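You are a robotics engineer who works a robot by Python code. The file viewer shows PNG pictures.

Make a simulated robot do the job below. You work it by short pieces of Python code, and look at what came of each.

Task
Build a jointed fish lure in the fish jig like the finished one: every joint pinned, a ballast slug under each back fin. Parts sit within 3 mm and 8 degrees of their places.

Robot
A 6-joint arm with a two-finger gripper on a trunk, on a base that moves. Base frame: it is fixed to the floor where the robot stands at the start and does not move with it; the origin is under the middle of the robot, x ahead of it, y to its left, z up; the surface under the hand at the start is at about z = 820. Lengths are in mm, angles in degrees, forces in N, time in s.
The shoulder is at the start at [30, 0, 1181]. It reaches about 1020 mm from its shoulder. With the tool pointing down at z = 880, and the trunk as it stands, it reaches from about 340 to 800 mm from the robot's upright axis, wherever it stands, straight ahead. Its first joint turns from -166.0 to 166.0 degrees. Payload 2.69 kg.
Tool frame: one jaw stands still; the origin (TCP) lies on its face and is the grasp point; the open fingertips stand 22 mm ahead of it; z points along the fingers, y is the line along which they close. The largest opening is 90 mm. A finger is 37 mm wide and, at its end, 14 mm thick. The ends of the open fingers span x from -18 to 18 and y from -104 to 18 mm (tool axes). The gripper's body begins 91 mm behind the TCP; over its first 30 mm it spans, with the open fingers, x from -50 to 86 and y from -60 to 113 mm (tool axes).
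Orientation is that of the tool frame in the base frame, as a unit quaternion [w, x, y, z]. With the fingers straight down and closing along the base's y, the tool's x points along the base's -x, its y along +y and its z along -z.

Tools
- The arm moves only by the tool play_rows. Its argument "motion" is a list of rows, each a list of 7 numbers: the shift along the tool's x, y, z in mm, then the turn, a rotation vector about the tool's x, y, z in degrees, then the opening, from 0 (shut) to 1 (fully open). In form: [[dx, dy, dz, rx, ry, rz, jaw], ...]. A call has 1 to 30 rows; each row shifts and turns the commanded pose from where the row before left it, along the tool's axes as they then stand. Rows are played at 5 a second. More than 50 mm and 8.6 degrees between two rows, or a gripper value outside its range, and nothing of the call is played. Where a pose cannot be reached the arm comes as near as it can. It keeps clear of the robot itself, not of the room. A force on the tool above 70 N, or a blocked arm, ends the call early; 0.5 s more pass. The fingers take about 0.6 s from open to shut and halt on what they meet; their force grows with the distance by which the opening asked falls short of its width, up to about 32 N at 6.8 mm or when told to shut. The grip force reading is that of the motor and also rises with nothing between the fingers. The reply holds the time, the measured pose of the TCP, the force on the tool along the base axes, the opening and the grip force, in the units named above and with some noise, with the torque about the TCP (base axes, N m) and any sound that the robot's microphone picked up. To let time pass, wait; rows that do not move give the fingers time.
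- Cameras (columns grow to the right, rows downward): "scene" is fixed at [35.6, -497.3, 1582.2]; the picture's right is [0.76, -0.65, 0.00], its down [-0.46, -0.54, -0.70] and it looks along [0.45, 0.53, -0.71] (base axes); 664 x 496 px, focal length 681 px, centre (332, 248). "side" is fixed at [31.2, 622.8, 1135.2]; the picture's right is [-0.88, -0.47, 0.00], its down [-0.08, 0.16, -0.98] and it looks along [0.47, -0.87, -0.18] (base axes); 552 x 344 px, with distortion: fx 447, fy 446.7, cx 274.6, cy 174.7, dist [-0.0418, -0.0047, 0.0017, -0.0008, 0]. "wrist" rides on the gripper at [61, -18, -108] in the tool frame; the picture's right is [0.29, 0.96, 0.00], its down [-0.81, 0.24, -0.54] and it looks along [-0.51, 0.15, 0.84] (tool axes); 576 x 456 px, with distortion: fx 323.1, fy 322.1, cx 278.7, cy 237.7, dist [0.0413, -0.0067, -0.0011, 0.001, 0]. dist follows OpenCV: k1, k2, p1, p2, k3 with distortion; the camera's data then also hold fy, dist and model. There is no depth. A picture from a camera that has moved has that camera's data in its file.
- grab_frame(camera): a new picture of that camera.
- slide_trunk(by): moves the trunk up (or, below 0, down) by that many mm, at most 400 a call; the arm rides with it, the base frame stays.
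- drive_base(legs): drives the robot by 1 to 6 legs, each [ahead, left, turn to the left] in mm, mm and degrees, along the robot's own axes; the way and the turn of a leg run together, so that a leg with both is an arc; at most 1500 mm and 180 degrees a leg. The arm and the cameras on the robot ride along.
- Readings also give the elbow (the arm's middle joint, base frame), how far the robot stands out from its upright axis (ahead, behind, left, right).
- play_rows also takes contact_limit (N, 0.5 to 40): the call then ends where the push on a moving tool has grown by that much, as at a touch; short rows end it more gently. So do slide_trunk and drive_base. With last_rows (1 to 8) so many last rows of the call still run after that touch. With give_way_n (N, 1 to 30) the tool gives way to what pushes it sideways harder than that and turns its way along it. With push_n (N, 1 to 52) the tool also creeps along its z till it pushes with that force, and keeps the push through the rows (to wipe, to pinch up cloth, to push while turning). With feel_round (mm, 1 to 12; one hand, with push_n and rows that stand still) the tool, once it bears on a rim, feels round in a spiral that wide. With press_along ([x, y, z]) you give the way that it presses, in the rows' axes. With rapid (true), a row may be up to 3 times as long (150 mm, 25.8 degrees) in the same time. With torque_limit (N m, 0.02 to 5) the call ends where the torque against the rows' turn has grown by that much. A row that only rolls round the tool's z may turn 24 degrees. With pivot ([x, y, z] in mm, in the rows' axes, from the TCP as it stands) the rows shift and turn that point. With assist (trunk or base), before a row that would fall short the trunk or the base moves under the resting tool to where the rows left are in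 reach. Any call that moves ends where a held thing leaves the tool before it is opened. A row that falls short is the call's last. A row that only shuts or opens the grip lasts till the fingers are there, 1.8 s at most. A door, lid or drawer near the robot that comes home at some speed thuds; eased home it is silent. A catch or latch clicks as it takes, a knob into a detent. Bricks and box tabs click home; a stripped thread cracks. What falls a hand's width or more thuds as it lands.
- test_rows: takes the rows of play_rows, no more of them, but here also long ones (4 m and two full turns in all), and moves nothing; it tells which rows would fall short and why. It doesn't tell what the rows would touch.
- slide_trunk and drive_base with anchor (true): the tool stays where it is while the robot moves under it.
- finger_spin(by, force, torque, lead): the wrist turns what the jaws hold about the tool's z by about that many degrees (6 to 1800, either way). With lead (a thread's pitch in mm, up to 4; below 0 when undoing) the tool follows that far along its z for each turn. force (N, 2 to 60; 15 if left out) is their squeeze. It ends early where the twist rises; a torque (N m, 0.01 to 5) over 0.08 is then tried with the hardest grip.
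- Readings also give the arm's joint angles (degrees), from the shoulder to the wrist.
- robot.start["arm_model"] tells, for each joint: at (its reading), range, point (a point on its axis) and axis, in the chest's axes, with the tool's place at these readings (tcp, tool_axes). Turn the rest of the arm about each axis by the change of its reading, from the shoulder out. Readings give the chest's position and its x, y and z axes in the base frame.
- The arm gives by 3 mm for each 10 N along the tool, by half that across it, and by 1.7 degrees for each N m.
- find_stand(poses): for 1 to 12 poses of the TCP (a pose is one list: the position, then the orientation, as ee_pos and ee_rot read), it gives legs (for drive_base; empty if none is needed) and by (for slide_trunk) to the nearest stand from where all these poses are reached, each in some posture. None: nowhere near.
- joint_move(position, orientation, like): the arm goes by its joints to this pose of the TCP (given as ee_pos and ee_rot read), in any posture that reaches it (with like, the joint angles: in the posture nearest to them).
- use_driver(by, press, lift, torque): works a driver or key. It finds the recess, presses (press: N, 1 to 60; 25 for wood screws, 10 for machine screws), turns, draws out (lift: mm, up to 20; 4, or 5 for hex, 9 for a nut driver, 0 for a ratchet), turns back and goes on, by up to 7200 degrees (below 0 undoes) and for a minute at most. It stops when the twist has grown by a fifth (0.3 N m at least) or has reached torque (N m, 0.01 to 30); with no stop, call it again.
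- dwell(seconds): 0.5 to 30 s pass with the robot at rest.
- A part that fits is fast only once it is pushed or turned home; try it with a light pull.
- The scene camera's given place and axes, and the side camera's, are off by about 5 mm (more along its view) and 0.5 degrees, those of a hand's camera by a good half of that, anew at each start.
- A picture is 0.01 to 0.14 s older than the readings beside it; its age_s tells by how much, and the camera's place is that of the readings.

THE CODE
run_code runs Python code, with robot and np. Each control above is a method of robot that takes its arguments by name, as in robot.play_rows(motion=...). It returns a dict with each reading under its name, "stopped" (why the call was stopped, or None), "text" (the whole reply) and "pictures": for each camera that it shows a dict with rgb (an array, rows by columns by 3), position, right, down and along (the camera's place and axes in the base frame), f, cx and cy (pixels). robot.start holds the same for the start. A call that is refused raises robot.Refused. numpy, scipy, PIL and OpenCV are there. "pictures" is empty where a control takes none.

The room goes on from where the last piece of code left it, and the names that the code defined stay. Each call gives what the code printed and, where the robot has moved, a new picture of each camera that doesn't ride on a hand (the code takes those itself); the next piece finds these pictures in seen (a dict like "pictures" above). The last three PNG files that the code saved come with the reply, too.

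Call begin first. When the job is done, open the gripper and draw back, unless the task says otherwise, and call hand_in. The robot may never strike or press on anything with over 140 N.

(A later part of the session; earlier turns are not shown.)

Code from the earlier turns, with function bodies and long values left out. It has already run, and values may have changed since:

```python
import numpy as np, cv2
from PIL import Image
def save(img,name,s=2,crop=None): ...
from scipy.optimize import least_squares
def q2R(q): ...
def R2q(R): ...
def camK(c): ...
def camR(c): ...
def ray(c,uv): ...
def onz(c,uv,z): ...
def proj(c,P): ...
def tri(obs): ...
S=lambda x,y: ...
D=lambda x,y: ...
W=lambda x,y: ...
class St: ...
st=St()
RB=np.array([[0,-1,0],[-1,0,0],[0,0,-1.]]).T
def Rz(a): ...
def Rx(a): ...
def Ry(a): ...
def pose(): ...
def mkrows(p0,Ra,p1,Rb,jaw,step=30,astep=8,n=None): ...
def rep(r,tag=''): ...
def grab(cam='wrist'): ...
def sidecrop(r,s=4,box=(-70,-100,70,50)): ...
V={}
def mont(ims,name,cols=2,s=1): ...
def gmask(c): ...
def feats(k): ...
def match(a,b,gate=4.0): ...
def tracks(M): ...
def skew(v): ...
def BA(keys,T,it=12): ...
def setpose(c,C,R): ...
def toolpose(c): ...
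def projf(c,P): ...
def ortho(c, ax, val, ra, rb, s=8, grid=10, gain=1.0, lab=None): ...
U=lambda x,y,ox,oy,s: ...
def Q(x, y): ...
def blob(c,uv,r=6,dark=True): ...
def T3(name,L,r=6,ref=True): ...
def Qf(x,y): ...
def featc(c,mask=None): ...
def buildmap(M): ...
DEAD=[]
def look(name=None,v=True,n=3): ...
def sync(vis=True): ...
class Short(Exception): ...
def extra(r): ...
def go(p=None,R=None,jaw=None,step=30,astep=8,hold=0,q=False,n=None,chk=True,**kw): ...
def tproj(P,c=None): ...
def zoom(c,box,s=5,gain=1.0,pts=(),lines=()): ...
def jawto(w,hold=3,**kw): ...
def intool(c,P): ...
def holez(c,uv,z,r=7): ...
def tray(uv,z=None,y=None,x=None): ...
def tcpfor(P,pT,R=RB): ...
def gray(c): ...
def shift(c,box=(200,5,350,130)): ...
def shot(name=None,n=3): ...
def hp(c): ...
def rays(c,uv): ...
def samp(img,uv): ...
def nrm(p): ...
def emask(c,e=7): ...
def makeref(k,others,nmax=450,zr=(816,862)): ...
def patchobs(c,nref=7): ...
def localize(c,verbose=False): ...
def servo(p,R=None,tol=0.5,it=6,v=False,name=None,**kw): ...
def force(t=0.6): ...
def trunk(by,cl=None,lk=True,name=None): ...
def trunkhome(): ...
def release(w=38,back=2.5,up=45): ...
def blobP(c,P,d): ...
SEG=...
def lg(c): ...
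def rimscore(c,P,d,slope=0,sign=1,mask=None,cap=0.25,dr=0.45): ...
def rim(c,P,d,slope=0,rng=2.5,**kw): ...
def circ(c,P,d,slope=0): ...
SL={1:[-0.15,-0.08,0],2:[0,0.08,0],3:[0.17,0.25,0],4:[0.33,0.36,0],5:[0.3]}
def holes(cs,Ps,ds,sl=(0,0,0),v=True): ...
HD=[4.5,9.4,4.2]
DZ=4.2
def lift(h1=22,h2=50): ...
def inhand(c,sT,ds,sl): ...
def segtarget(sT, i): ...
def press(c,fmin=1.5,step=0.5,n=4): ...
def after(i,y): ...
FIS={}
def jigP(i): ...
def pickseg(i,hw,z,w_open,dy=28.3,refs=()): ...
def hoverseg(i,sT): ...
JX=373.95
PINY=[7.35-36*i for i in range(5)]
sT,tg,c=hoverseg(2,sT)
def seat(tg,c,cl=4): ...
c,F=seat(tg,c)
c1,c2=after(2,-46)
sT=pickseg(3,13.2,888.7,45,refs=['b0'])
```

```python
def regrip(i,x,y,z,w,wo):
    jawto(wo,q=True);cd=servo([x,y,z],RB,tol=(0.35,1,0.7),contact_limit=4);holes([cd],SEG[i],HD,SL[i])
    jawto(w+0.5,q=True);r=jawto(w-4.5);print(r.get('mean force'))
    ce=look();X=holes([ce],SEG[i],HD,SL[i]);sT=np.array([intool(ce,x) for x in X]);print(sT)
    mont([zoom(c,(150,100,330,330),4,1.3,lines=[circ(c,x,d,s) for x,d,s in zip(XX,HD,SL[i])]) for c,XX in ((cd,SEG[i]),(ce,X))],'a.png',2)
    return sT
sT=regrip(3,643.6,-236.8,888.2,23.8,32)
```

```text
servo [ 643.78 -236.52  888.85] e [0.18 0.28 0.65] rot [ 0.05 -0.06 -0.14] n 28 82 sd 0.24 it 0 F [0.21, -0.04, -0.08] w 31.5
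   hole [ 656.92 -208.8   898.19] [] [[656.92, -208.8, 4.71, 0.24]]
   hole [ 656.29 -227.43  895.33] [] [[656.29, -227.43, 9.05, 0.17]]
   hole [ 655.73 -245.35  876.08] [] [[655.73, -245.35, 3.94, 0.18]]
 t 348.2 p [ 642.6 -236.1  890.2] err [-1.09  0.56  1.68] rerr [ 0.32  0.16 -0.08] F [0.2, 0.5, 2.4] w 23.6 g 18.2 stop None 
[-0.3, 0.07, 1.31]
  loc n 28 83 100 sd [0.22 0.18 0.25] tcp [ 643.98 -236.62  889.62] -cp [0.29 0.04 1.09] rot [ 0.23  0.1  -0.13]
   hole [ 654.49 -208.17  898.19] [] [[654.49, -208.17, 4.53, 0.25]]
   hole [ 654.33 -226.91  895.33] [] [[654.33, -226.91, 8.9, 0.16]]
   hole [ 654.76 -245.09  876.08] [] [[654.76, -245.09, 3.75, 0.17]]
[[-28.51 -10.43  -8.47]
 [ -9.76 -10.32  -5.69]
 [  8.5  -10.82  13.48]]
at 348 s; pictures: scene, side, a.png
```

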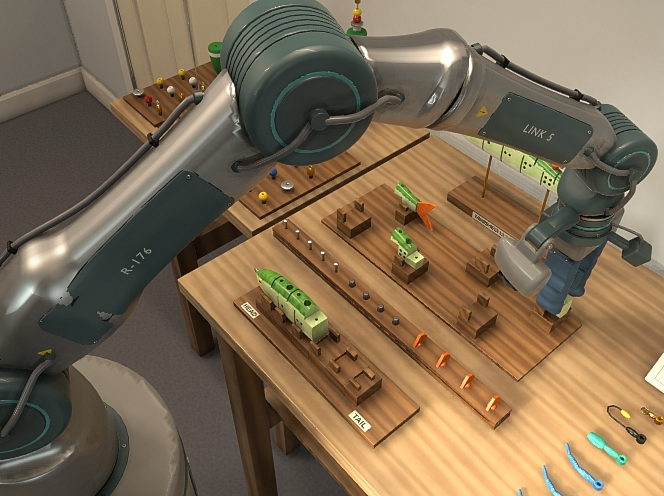

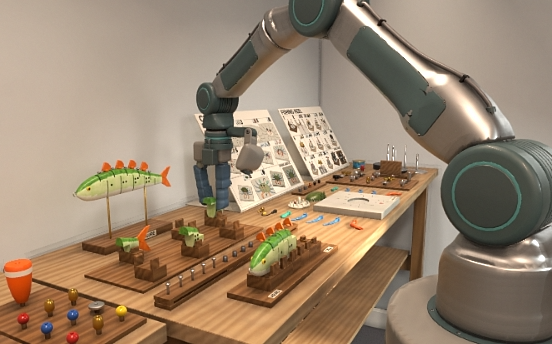

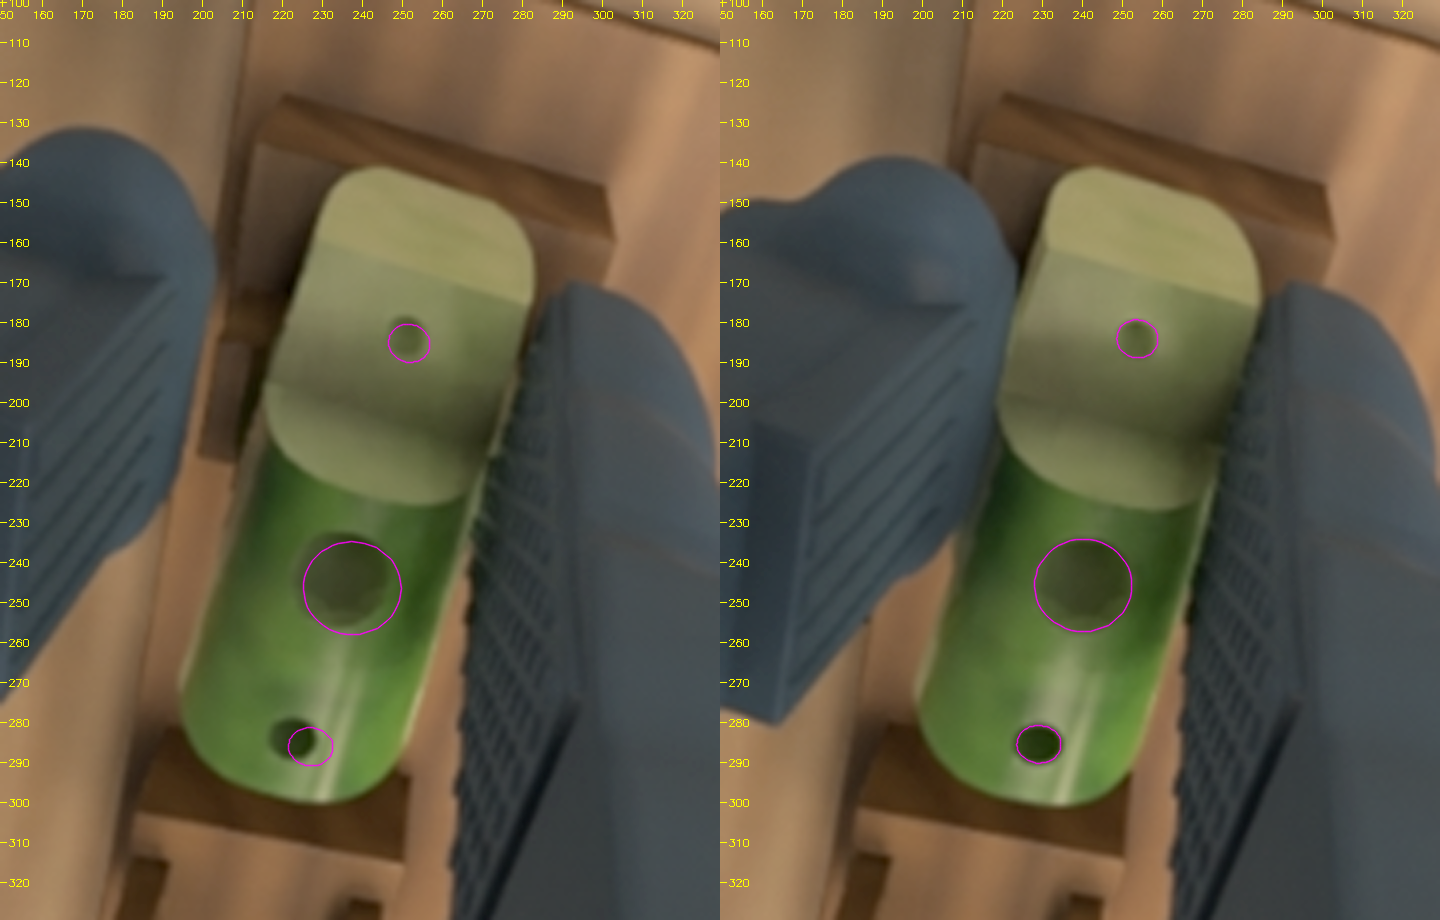

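```python
def segtarget(sT,i):
    d=RB@(sT[0]-sT[1]);yaw=np.degrees(np.arctan2(d[0],d[1]));d2=RB@(sT[0]-sT[2]);yaw=0.5*yaw+0.5*np.degrees(np.arctan2(d2[0],d2[1]))
    R=Rz(yaw)@RB
    mid=np.array([JX,PINY[i-1]-18,(SEG[i][0,2]+SEG[i][2,2])/2+DZ]);return mid-R@((sT[0]+sT[2])/2),R,yaw
JX=374.0
sT,tg,c=hoverseg(3,sT)
c,F=seat(tg,c);inhand(c,sT,HD,SL[3])
save(c['rgb'],'a.png',4,(170,80,350,330))
```

```text
in-hand change [[-0.01, -0.04, -0.0], [-0.01, 0.0, 0.0], [-0.14, -0.01, 0.0]]
[363.34 -92.72 893.84] -0.05777775765505824
servo [363.49 -92.71 942.73] e [0.15 0.01 0.89] rot [ 0.05 -0.17 -0.07] n 21 22 sd 0.2 it 3 F [-0.29, -0.25, -0.01] w 23.6
servo [364.13 -92.57 915.04] e [0.79 0.15 0.2 ] rot [ 0.06 -0.17 -0.07] n 25 21 sd 0.19 it 5 F [-0.46, -0.29, -0.22] w 23.6
trunk -9.2 tcp [363.43 -92.43 906.2 ] F [ 0.13 -0.16 -0.34] T [0.0, -0.01, 0.0] w 23.6 g 18.1  
trunk -6.36 tcp [362.76 -92.35 899.45] F [-0.48 -0.15 -0.34] T [-0.03, 0.06, -0.01] w 23.6 g 17.8 the force on the tool changed by as much as was asked; the commanded pose is now the measured one ['stopped: the force on the tool changed by as much as was asked; the commanded pose is now the measured one']
early contact, h 5.610269572057632
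in-hand change [[0.01, 0.01, -0.0], [-0.02, -0.14, 0.0], [-0.06, -0.12, 0.0]]
at 367 s; pictures: scene, side, b.png, a.png
```

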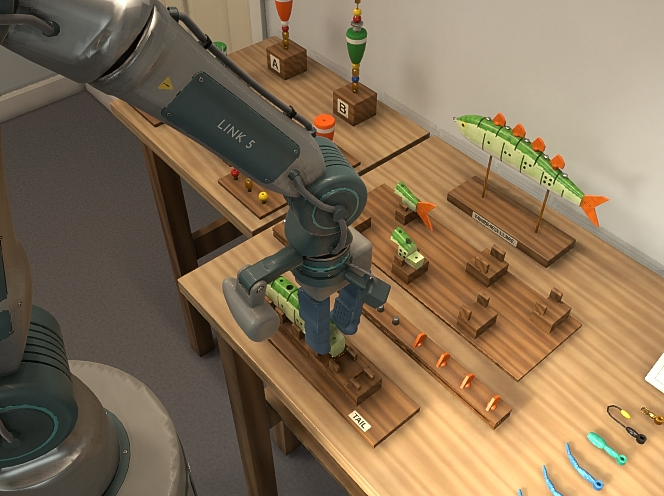

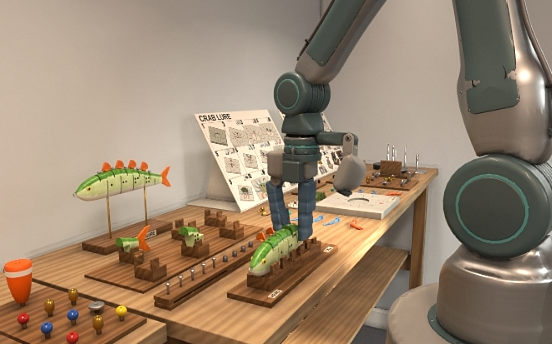

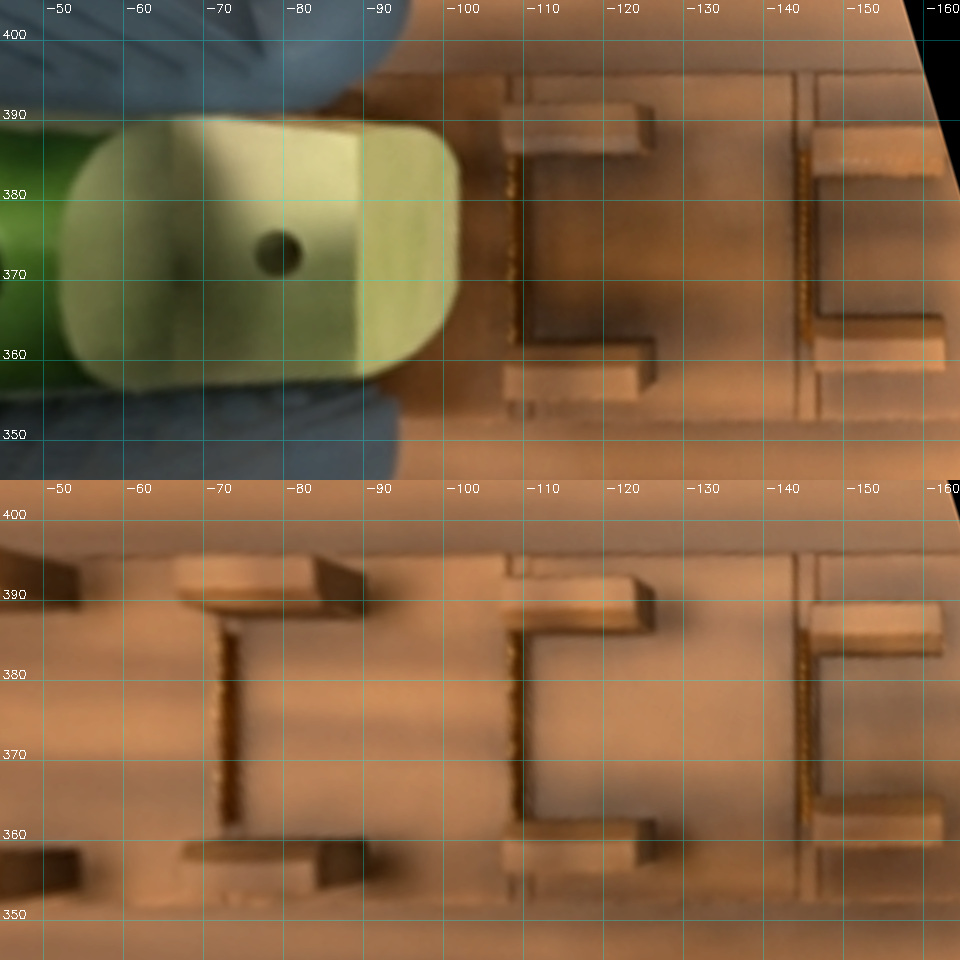

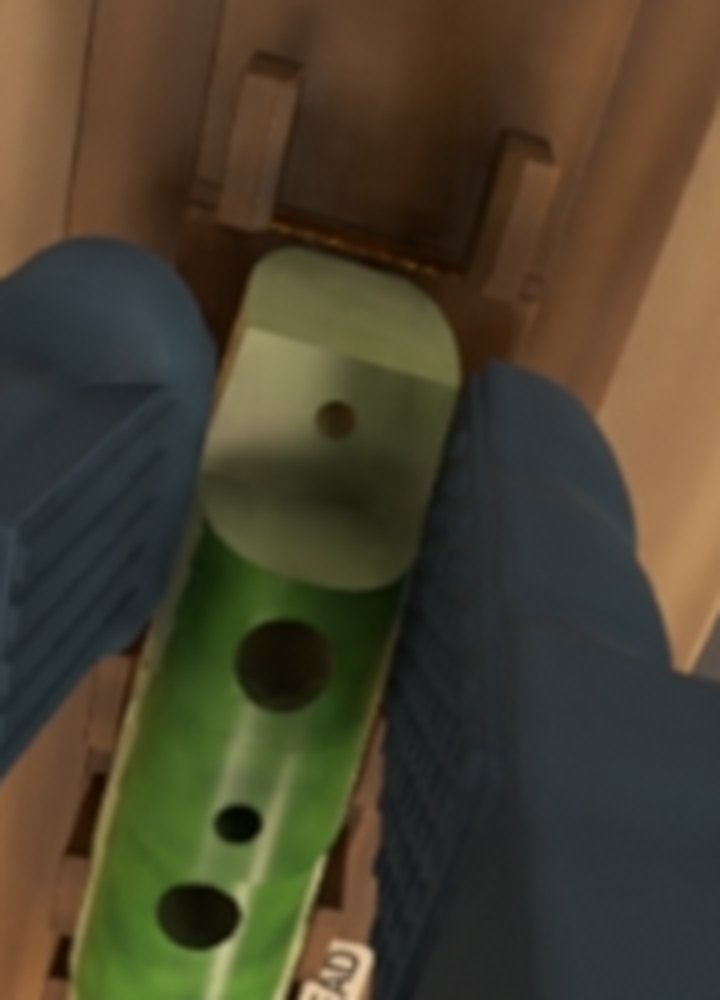

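```python
def fitseg(sT,i,wr=1.0):
    J=jigP(i)
    def f(x):
        R=Ry(x[3])@Rz(x[4])@RB;return np.r_[((x[:3]+sT@R.T-J)*[1,1,1]).ravel(),x[3]*0.012/wr]
    x=least_squares(f,np.r_[J[1],0,0]).x;print('fit',x);return x[:3],Ry(x[3])@Rz(x[4])@RB
tg,Rg=fitseg(sT,3)
c=servo(tg+[0,0,7.5],Rg,tol=(0.4,0.35,1.5),contact_limit=5)
c,F=seat(tg,c);inhand(c,sT,HD,SL[3])
save(c['rgb'],'a.png',4,(170,80,350,330))
```

```text
fit [363.64 -92.82 894.31   2.63   1.04]
servo [363.49 -92.98 902.06] e [-0.15 -0.16  0.25] rot [-0.18 -0.01 -0.09] n 10 14 sd 0.2 it 4 F [0.33, 0.41, -0.5] w 23.6
trunk -1.75 tcp [362.79 -92.82 900.08] F [-0.22 -0.16 -0.14] T [0.02, -0.02, 0.01] w 23.6 g 18.0  
servo [363.77 -92.63 900.39] e [0.13 0.19 0.3 ] rot [-0.21 -0.19 -0.11] n 12 14 sd 0.2 it 4 F [-0.23, 0.68, 0.07] w 23.6
trunk -2.57 tcp [363.47 -92.84 897.38] F [-0.03 -0.34 -0.51] T [-0.01, 0.0, -0.03] w 23.6 g 18.0  
trunk -1.5 tcp [363.55 -92.5  896.26] F [ 0.22  0.2  -0.4 ] T [-0.06, 0.01, 0.0] w 23.6 g 17.7  
trunk -1.2 tcp [364.   -92.47 894.55] F [-0.81 -0.23 -0.1 ] T [0.0, 0.03, -0.01] w 23.6 g 17.7  
trunk -0.8 tcp [364.02 -92.51 894.73] F [-0.76  0.03  0.18] T [0.01, 0.01, 0.02] w 23.6 g 18.4  
trunk -0.7 tcp [363.57 -92.96 893.78] F [ 0.32 -0.1   0.75] T [-0.01, -0.02, 0.02] w 23.6 g 17.8  
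trunk -0.7 tcp [363.78 -92.93 893.97] F [-1.53  0.53  3.49] T [0.09, 0.05, 0.01] w 23.6 g 18.0  
rel [ 0.14 -0.11 -0.35]
in-hand change [[0.01, 0.02, 0.0], [0.03, 0.01, 0.0], [0.04, 0.32, 0.02]]
at 384 s; pictures: scene, side, a.png
```

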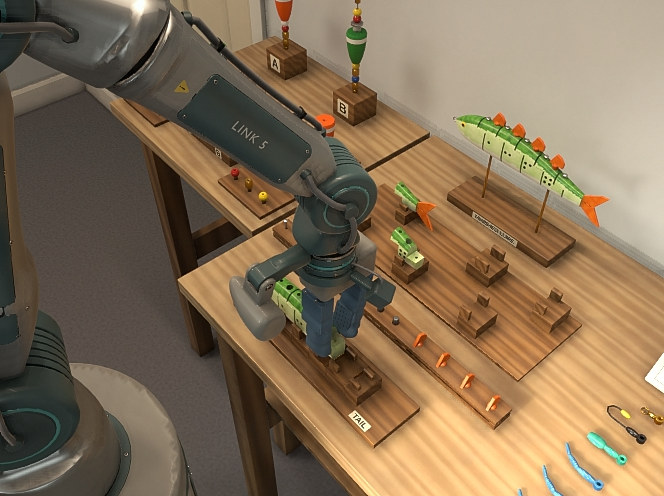

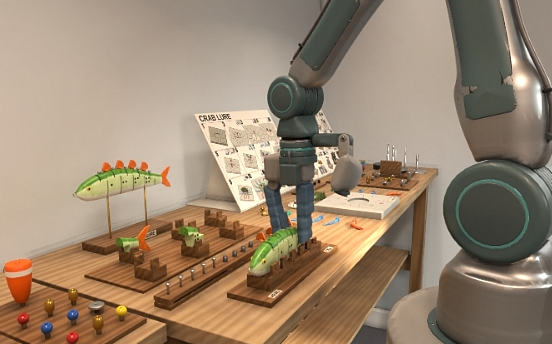

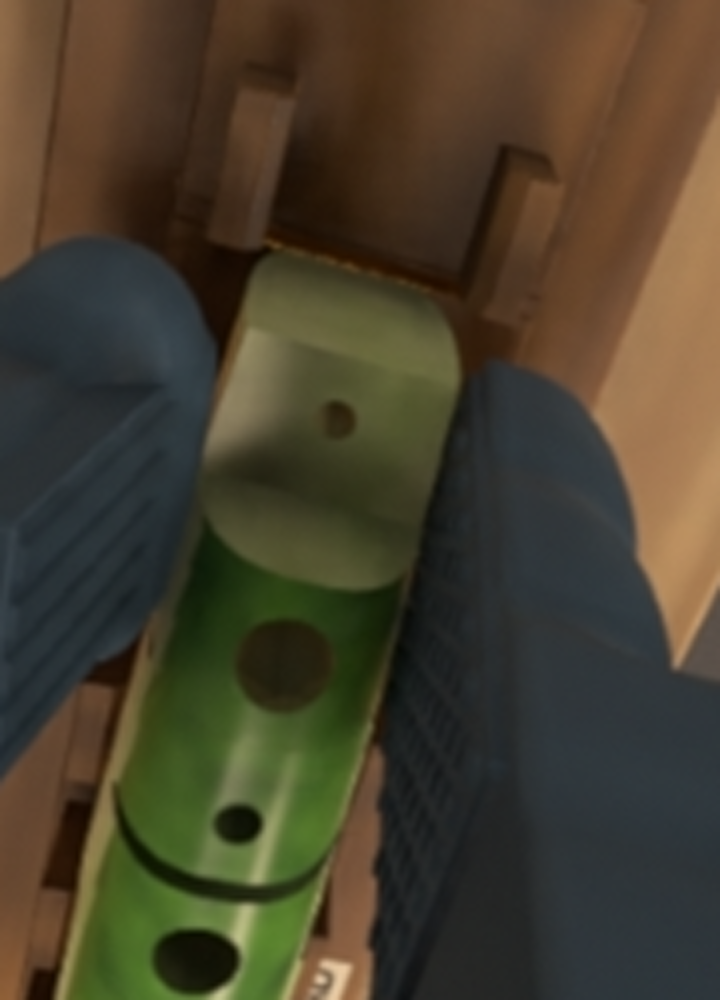

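```python
def release(w=None,back=2.5,up=45):
    w0=st.last['gripper_width']
    go(st.cp+st.cR@[0,0.9,0],jaw=(w0+2)/90,hold=2,q=True)
    jawto(w0+10,hold=2,q=True)
    go(st.cp+st.cR@[0,back-0.5,0],hold=1,q=True,contact_limit=5)
    go(st.cp+[0,0,up],step=10,q=True,contact_limit=6)
c1,c2=after(3,-82);FIS[3]=holes([c1,c2],jigP(3),HD,SL[3])
mont([ortho(c,'z',902,(0,-120),(350,400),10,gain=1.2) for c in (c1,c2)],'b.png',1)
sT=pickseg(4,10.0,884.5,40,dy=27.3,refs=['a1','a2'])
```

```text
servo [352.27 -51.77 939.64] e [ 0.27  0.23 -0.36] rot [-0.41 -0.06  0.17] n 75 76 sd 0.23 it 0 F [0.15, 0.66, -0.2] w 69.7
servo [351.38 -97.82 940.07] e [-0.62 -0.82  0.07] rot [-0.19  0.03  0.22] n 91 88 sd 0.14 it 0 F [0.22, -1.22, 0.15] w 69.7
   hole [374.45 -65.26 902.81] [0.1, 0.1] [[374.44, -65.13, 4.63, 0.25], [374.5, -65.0, 4.3, 0.25]]
   hole [374.31 -83.21 898.89] [0.0, 0.0] [[374.3, -83.34, 9.4, 0.22], [374.26, -83.53, 9.19, 0.24]]
   hole [ 374.16 -101.08  879.46] [0.1, 0.1] [[374.18, -101.14, 3.93, 0.25], [374.09, -101.37, 3.7, 0.25]]
servo [558.36  -9.73 938.88] e [ 1.76  1.17 -1.12] rot [-0.3   0.17  0.19] n 147 197 sd 0.11 it 0 F [-0.24, -0.17, -0.55] w 39.4
servo [557.1  -45.13 928.67] e [-0.    0.77  0.67] rot [-0.21  0.17  0.18] n 123 192 sd 0.11 it 0 F [0.0, -0.52, 0.25] w 39.4
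   hole [568.72 -18.38 889.79] [0.2, 0.2, 0.3, 0.1] [[568.64, -18.46, 4.46, 0.23], [568.66, -18.64, 4.45, 0.24], [568.84, -18.45, 4.64, 0.2], [568.7, -18.73, 4.34, 0.24]]
   hole [568.69 -36.7  884.06] [0.1, 0.1, 0.1, 0.1] [[568.67, -36.68, 9.35, 0.17], [568.65, -36.62, 9.25, 0.18], [568.74, -36.61, 9.41, 0.13], [568.76, -36.55, 9.15, 0.21]]
   hole [568.9  -54.7  864.49] [0.1, 0.2, 0.3, 0.1] [[568.95, -54.83, 3.7, 0.25], [568.86, -55.27, 3.8, 0.22], [568.83, -54.81, 3.9, 0.24], [568.71, -55.53, 3.7, 0.22]]
servo [557.4  -45.85 884.72] e [ 0.03 -0.17  0.22] rot [-0.28  0.24  0.17] n 64 144 sd 0.13 it 0 F [0.25, 0.12, -0.24] w 39.4
servo [559.32 -46.3  884.11] e [ 0.05 -0.62 -0.39] rot [-0.26  0.2   0.13] n 75 140 sd 0.12 it 1 F [0.0, 0.01, -0.07] w 39.4
 t 405.6 p [558.1 -45.1 886.3] err [-1.2   0.89  1.99] rerr [-0.16  0.16  0.16] F [1.7, -0.4, 1.2] w 18.9 g 21.3 stop None 
[-0.1, 0.0, 0.41]
  loc n 57 115 150 sd [0.13 0.1  0.16] tcp [559.39 -45.65 884.83] -cp [0.1  0.34 0.52] rot [-0.22  0.35  0.17]
   hole [567.21 -17.32 889.79] [] [[567.21, -17.32, 4.55, 0.25]]
   hole [567.86 -35.91 884.06] [] [[567.86, -35.91, 8.9, 0.07]]
   hole [568.44 -54.13 864.49] [] [[568.44, -54.13, 3.7, 0.15]]
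[[-28.29  -7.87  -5.12]
 [ -9.71  -8.5    0.68]
 [  8.43  -9.15  20.32]]
at 406 s; pictures: scene, side, b.png, a.png
```

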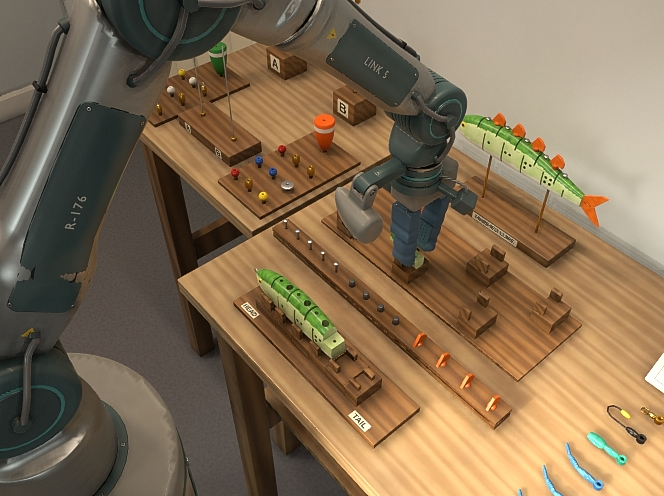

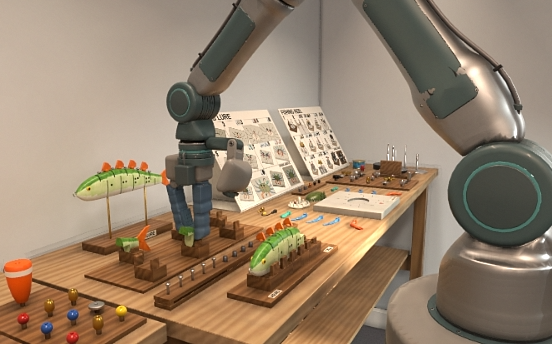

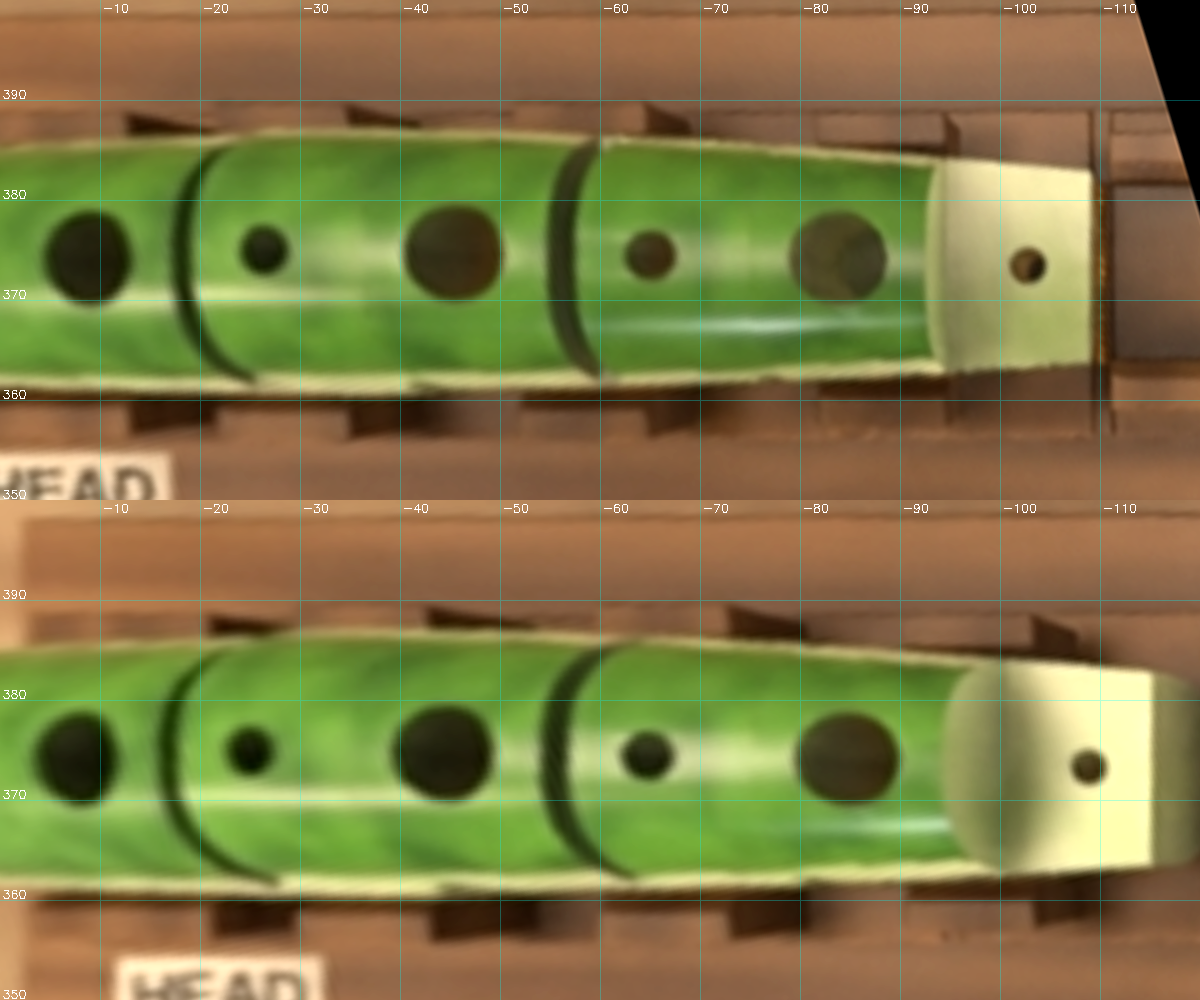

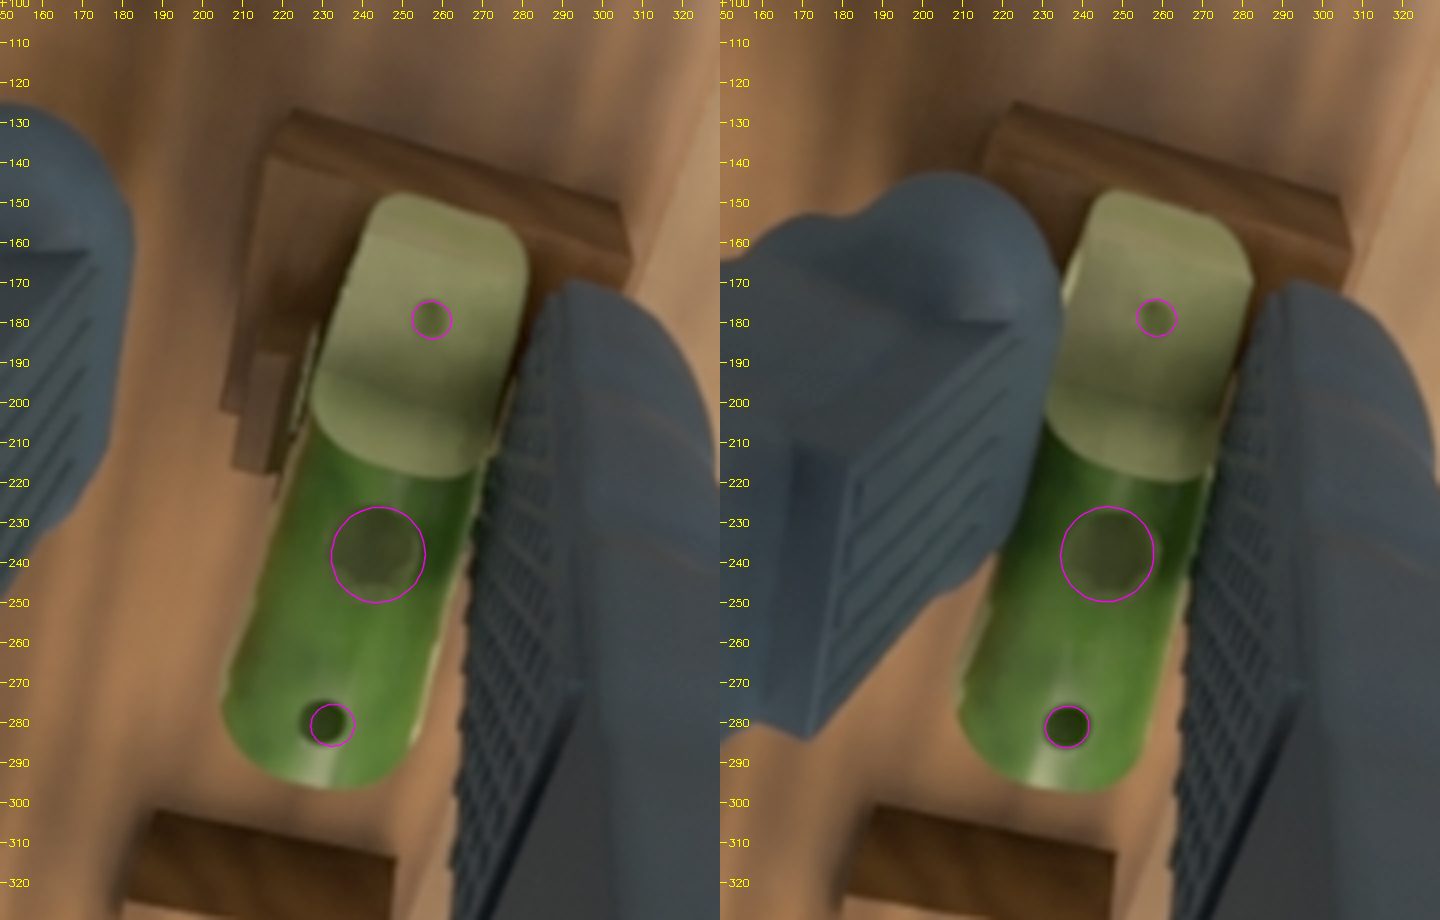

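```python
lift();c=look(v=False);s1=inhand(c,sT,HD,SL[4])
go([st.cp[0],st.cp[1],975],q=True);go([365,-128,975],q=True);c2=servo([365,-128,940],RB,tol=2);s2=inhand(c2,sT,HD,SL[4])
mont([zoom(x,(190,120,320,320),5,1.3,lines=[circ(x,x['tcp']+x['tR']@p,d,s) for p,d,s in zip(ss,HD,SL[4])]) for x,ss in ((c,s1),(c2,s2))],'a.png',2)
print(s1,s2);fitseg(s1,4);fitseg(s2,4)
Image.fromarray(ortho(c2,'z',(c2['tcp']+c2['tR']@s2[2])[2],(-90,-170),(355,395),14,grid=5,gain=1.3)).save('b.png')
```

```text
in-hand change [[-0.04, -0.06, -0.0], [-0.59, 0.37, -0.0], [-0.15, -0.17, -0.0]]
servo [ 365.92 -127.07  939.76] e [ 0.92  0.93 -0.24] rot [-0.24  0.32  0.16] n 46 64 sd 0.22 it 1 F [-0.37, 0.22, -0.54] w 18.9
in-hand change [[-0.01, -0.09, -0.0], [-0.51, 0.31, -0.0], [-0.03, -0.06, -0.0]]
[[-28.33  -7.93  -5.12]
 [-10.3   -8.14   0.68]
 [  8.28  -9.32  20.32]] [[-28.3   -7.96  -5.12]
 [-10.23  -8.2    0.68]
 [  8.4   -9.21  20.32]]
fit [ 366.15 -128.91  889.57    4.47    0.97]
fit [ 366.02 -128.79  889.46    3.67    0.64]
at 414 s; pictures: scene, side, a.png, b.png
```

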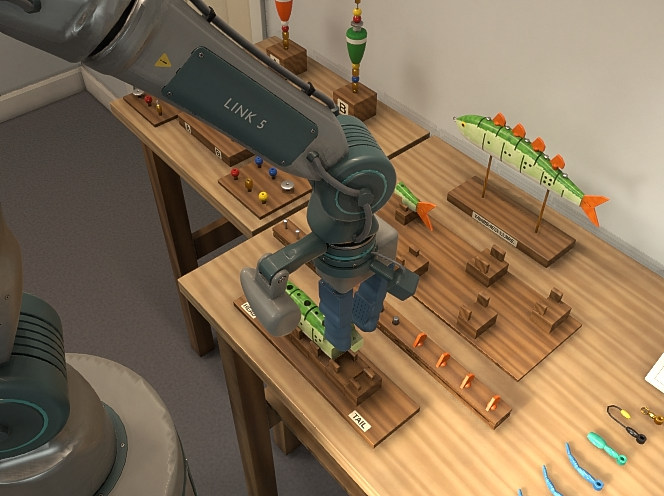

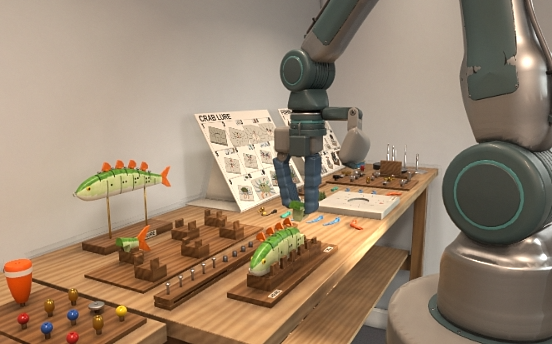

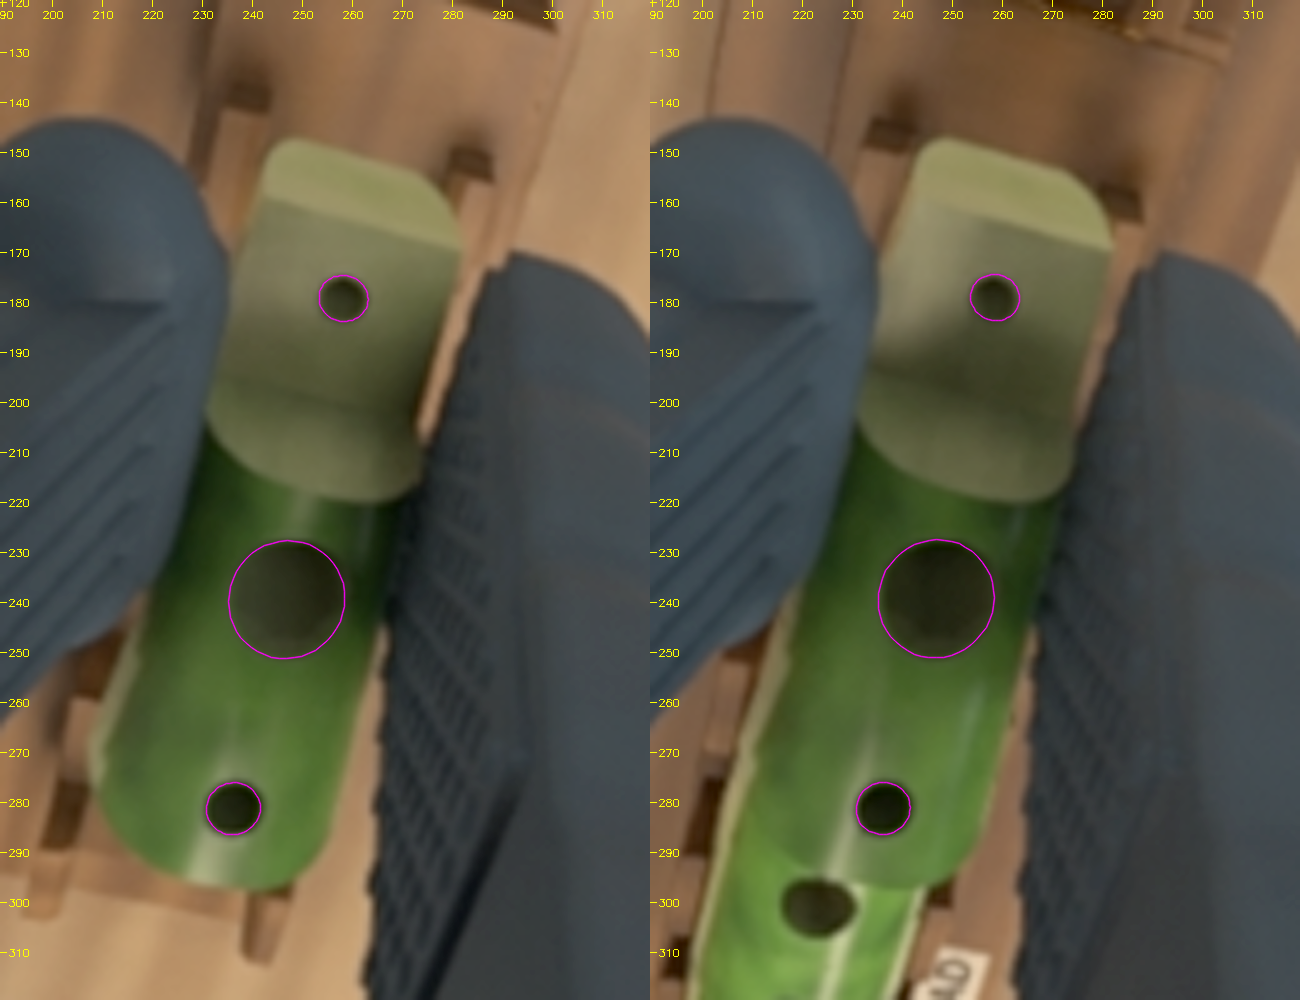

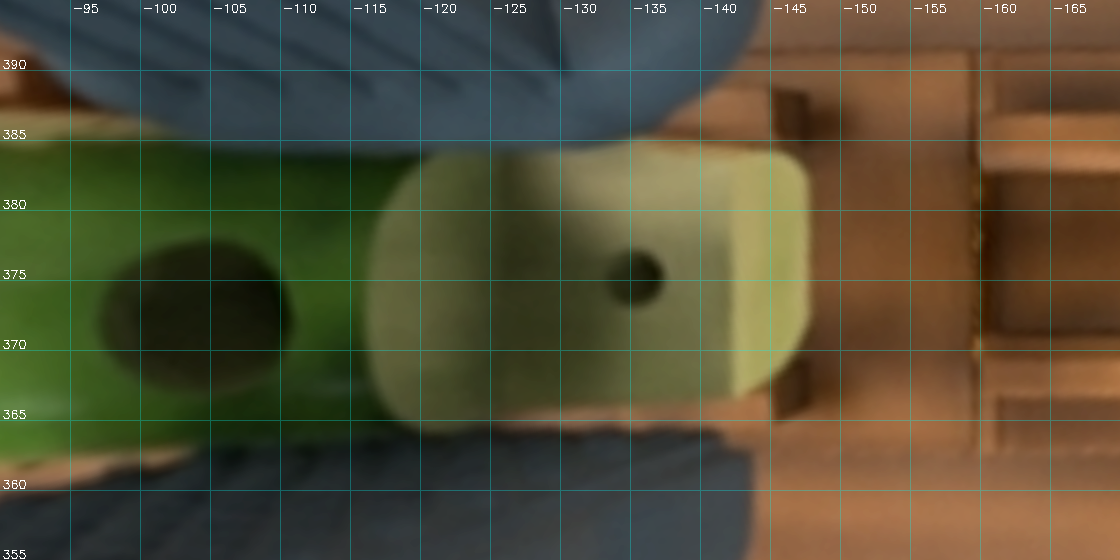

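```python
sT=(s1+s2)/2;Rg=Ry(3.1)@Rz(0.2)@RB
tg=(jigP(4)-sT@Rg.T).mean(0);print(tg,jigP(4)-sT@Rg.T-tg)
c=servo(tg+[0,0,40],Rg,tol=(0.6,0.6,1.5))
c=servo(tg+[0,0,18],Rg,tol=(0.4,0.4,1.5),contact_limit=4,step=22)
c,F=seat(tg,c);inhand(c,sT,HD,SL[4])
save(c['rgb'],'a.png',4,(170,80,350,330))
```

```text
[ 365.88 -128.76  889.39] [[ 0.01 -0.23 -0.08]
 [ 0.04 -0.18 -0.01]
 [-0.06  0.42  0.09]]
servo [ 366.4  -128.6   929.67] e [0.52 0.16 0.28] rot [-0.52 -0.01 -0.07] n 45 66 sd 0.21 it 0 F [-0.05, -0.27, -0.04] w 18.9
servo [ 366.26 -128.47  907.53] e [0.38 0.29 0.15] rot [-0.47  0.03 -0.05] n 41 55 sd 0.23 it 0 F [0.05, 0.54, -0.57] w 18.9
trunk -6.15 tcp [ 366.54 -128.46  901.41] F [ 0.1  -0.03 -0.37] T [-0.03, 0.04, 0.01] w 18.9 g 21.2  
trunk -6.02 tcp [ 365.57 -128.27  895.06] F [-0.34 -0.28  0.21] T [0.02, 0.0, 0.03] w 18.9 g 21.2  
trunk -2.17 tcp [ 365.9  -128.08  893.1 ] F [ 0.26 -0.33 -0.24] T [-0.04, 0.0, -0.03] w 18.9 g 21.0  
trunk -1.5 tcp [ 365.8  -128.    891.69] F [-0.33  0.09 -0.15] T [-0.01, 0.0, 0.01] w 18.9 g 21.3  
trunk -1.2 tcp [ 365.71 -128.64  890.36] F [-0.83  0.   -0.27] T [0.03, 0.04, 0.02] w 18.9 g 21.2  
trunk -0.8 tcp [ 365.68 -128.52  889.29] F [-1.32 -0.28  0.52] T [0.0, 0.04, 0.01] w 18.9 g 20.4  
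trunk -0.7 tcp [ 365.67 -128.51  889.25] F [-0.92  0.11  0.1 ] T [0.01, 0.06, 0.02] w 18.9 g 21.5  
trunk -0.7 tcp [ 365.65 -128.49  889.06] F [-0.71 -0.27  2.62] T [0.04, 0.02, 0.04] w 18.9 g 21.3  
rel [-0.22  0.26 -0.33]
in-hand change [[0.04, 0.09, 0.01], [0.39, -0.12, -0.0], [0.06, 0.27, 0.02]]
at 426 s; pictures: scene, side, a.png
```

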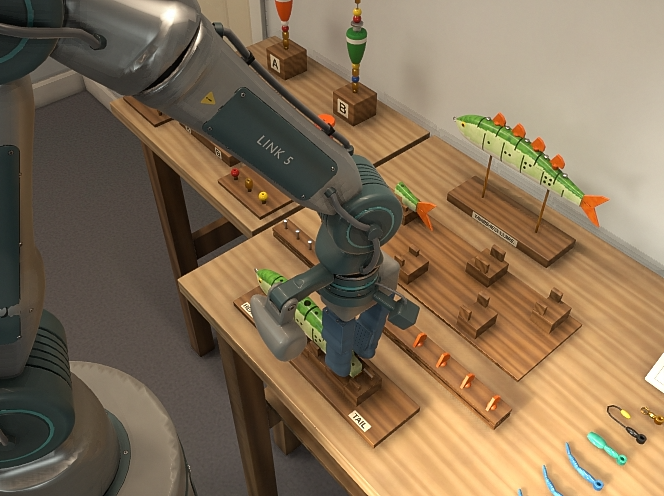

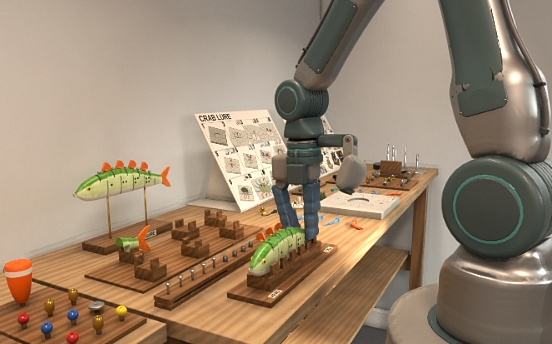

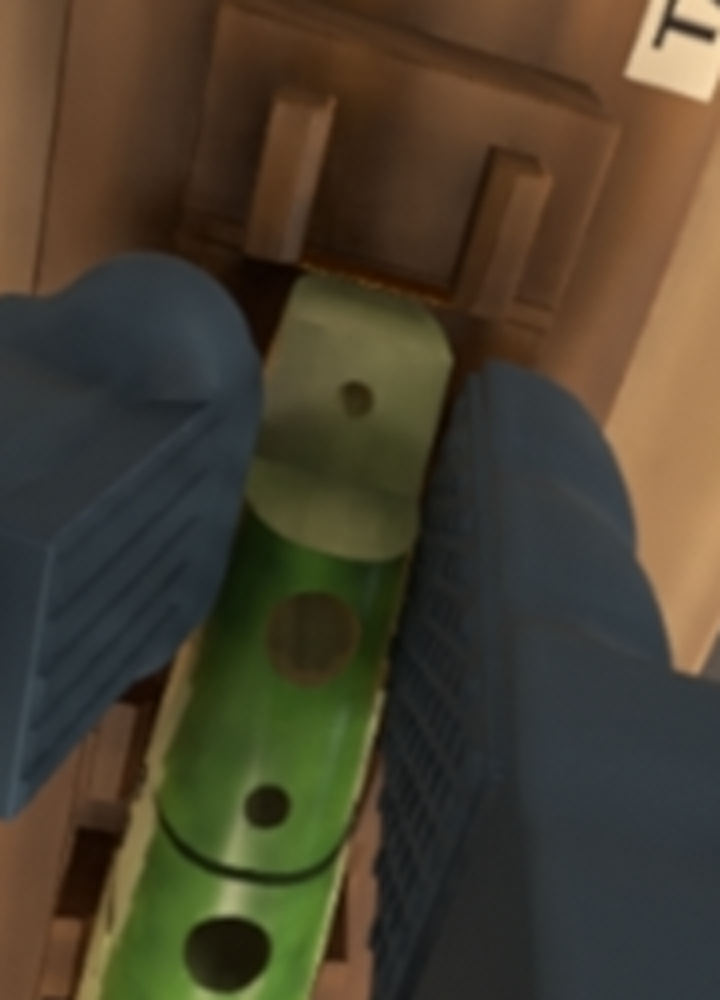

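```python
c1,c2=after(4,-118);FIS[4]=holes([c1,c2],jigP(4),HD,SL[4])
mont([ortho(c,'z',892,(-50,-170),(350,400),10,gain=1.2) for c in (c1,c2)],'b.png',1)
go([st.cp[0],st.cp[1],975],q=True);go([635,60,965],jaw=30/90,q=True)
ca=servo([637,65,930],RB,tol=2);cb=servo([637,20,925],RB,tol=2);cc=servo([637,-15,925],RB,tol=2)
TP=holes([ca,cb,cc,V['b4']],[[653.5,62.4,877.7]],HD,SL[5])[0]
mont([ortho(c,'z',z,(80,-20),(640,670),12,grid=5,gain=1.2,lab=str(z)) for c,z in ((ca,866),(cb,866),(cb,884),(cc,884))],'a.png',1)
print(ca['position'],cb['position'],cc['position'])
```

```text
servo [353.05 -88.51 941.21] e [ 1.05 -0.51  1.21] rot [ 0.1  -0.29 -0.18] n 86 87 sd 0.2 it 0 F [0.12, 0.73, -0.08] w 69.9
servo [ 350.52 -132.74  939.68] e [-1.48  0.26 -0.32] rot [ 0.23 -0.24 -0.26] n 113 126 sd 0.15 it 0 F [0.2, -0.14, 0.02] w 69.9
   hole [ 374.89 -101.15  894.52] [0.3, 0.3] [[375.06, -100.98, 4.53, 0.24], [374.77, -100.82, 4.44, 0.24]]
   hole [ 374.65 -119.23  888.78] [0.4, 0.3] [[374.84, -119.13, 9.33, 0.21], [374.52, -118.97, 9.25, 0.23]]
   hole [ 374.61 -136.87  868.05] [0.3, 0.3] [[374.75, -136.93, 3.79, 0.25], [374.41, -137.07, 3.7, 0.25]]
servo [638.23  65.5  930.7 ] e [1.23 0.5  0.7 ] rot [ 0.08 -0.23 -0.19] n 63 68 sd 0.19 it 0 F [0.29, 0.34, -0.26] w 29.9
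servo [637.03  19.97 925.65] e [ 0.03 -0.03  0.65] rot [ 0.22 -0.24 -0.23] n 85 91 sd 0.13 it 0 F [0.48, -0.81, 0.04] w 29.9
servo [637.69 -14.86 925.56] e [0.69 0.14 0.56] rot [ 0.16 -0.2  -0.21] n 116 146 sd 0.12 it 0 F [-0.04, -0.14, 0.01] w 29.9
   hole [653.36  62.12 878.22] [0.0, 0.2, 0.1, 0.1] [[653.38, 62.3, 4.56, 0.23], [653.27, 62.49, 4.43, 0.24], [653.39, 62.55, 4.26, 0.25], [653.46, 62.37, 4.49, 0.23]]
[ 653.57    2.68 1040.54] [ 652.32  -43.14 1035.34] [ 653.08  -77.83 1035.31]
at 443 s; pictures: scene, side, b.png, a.png
```

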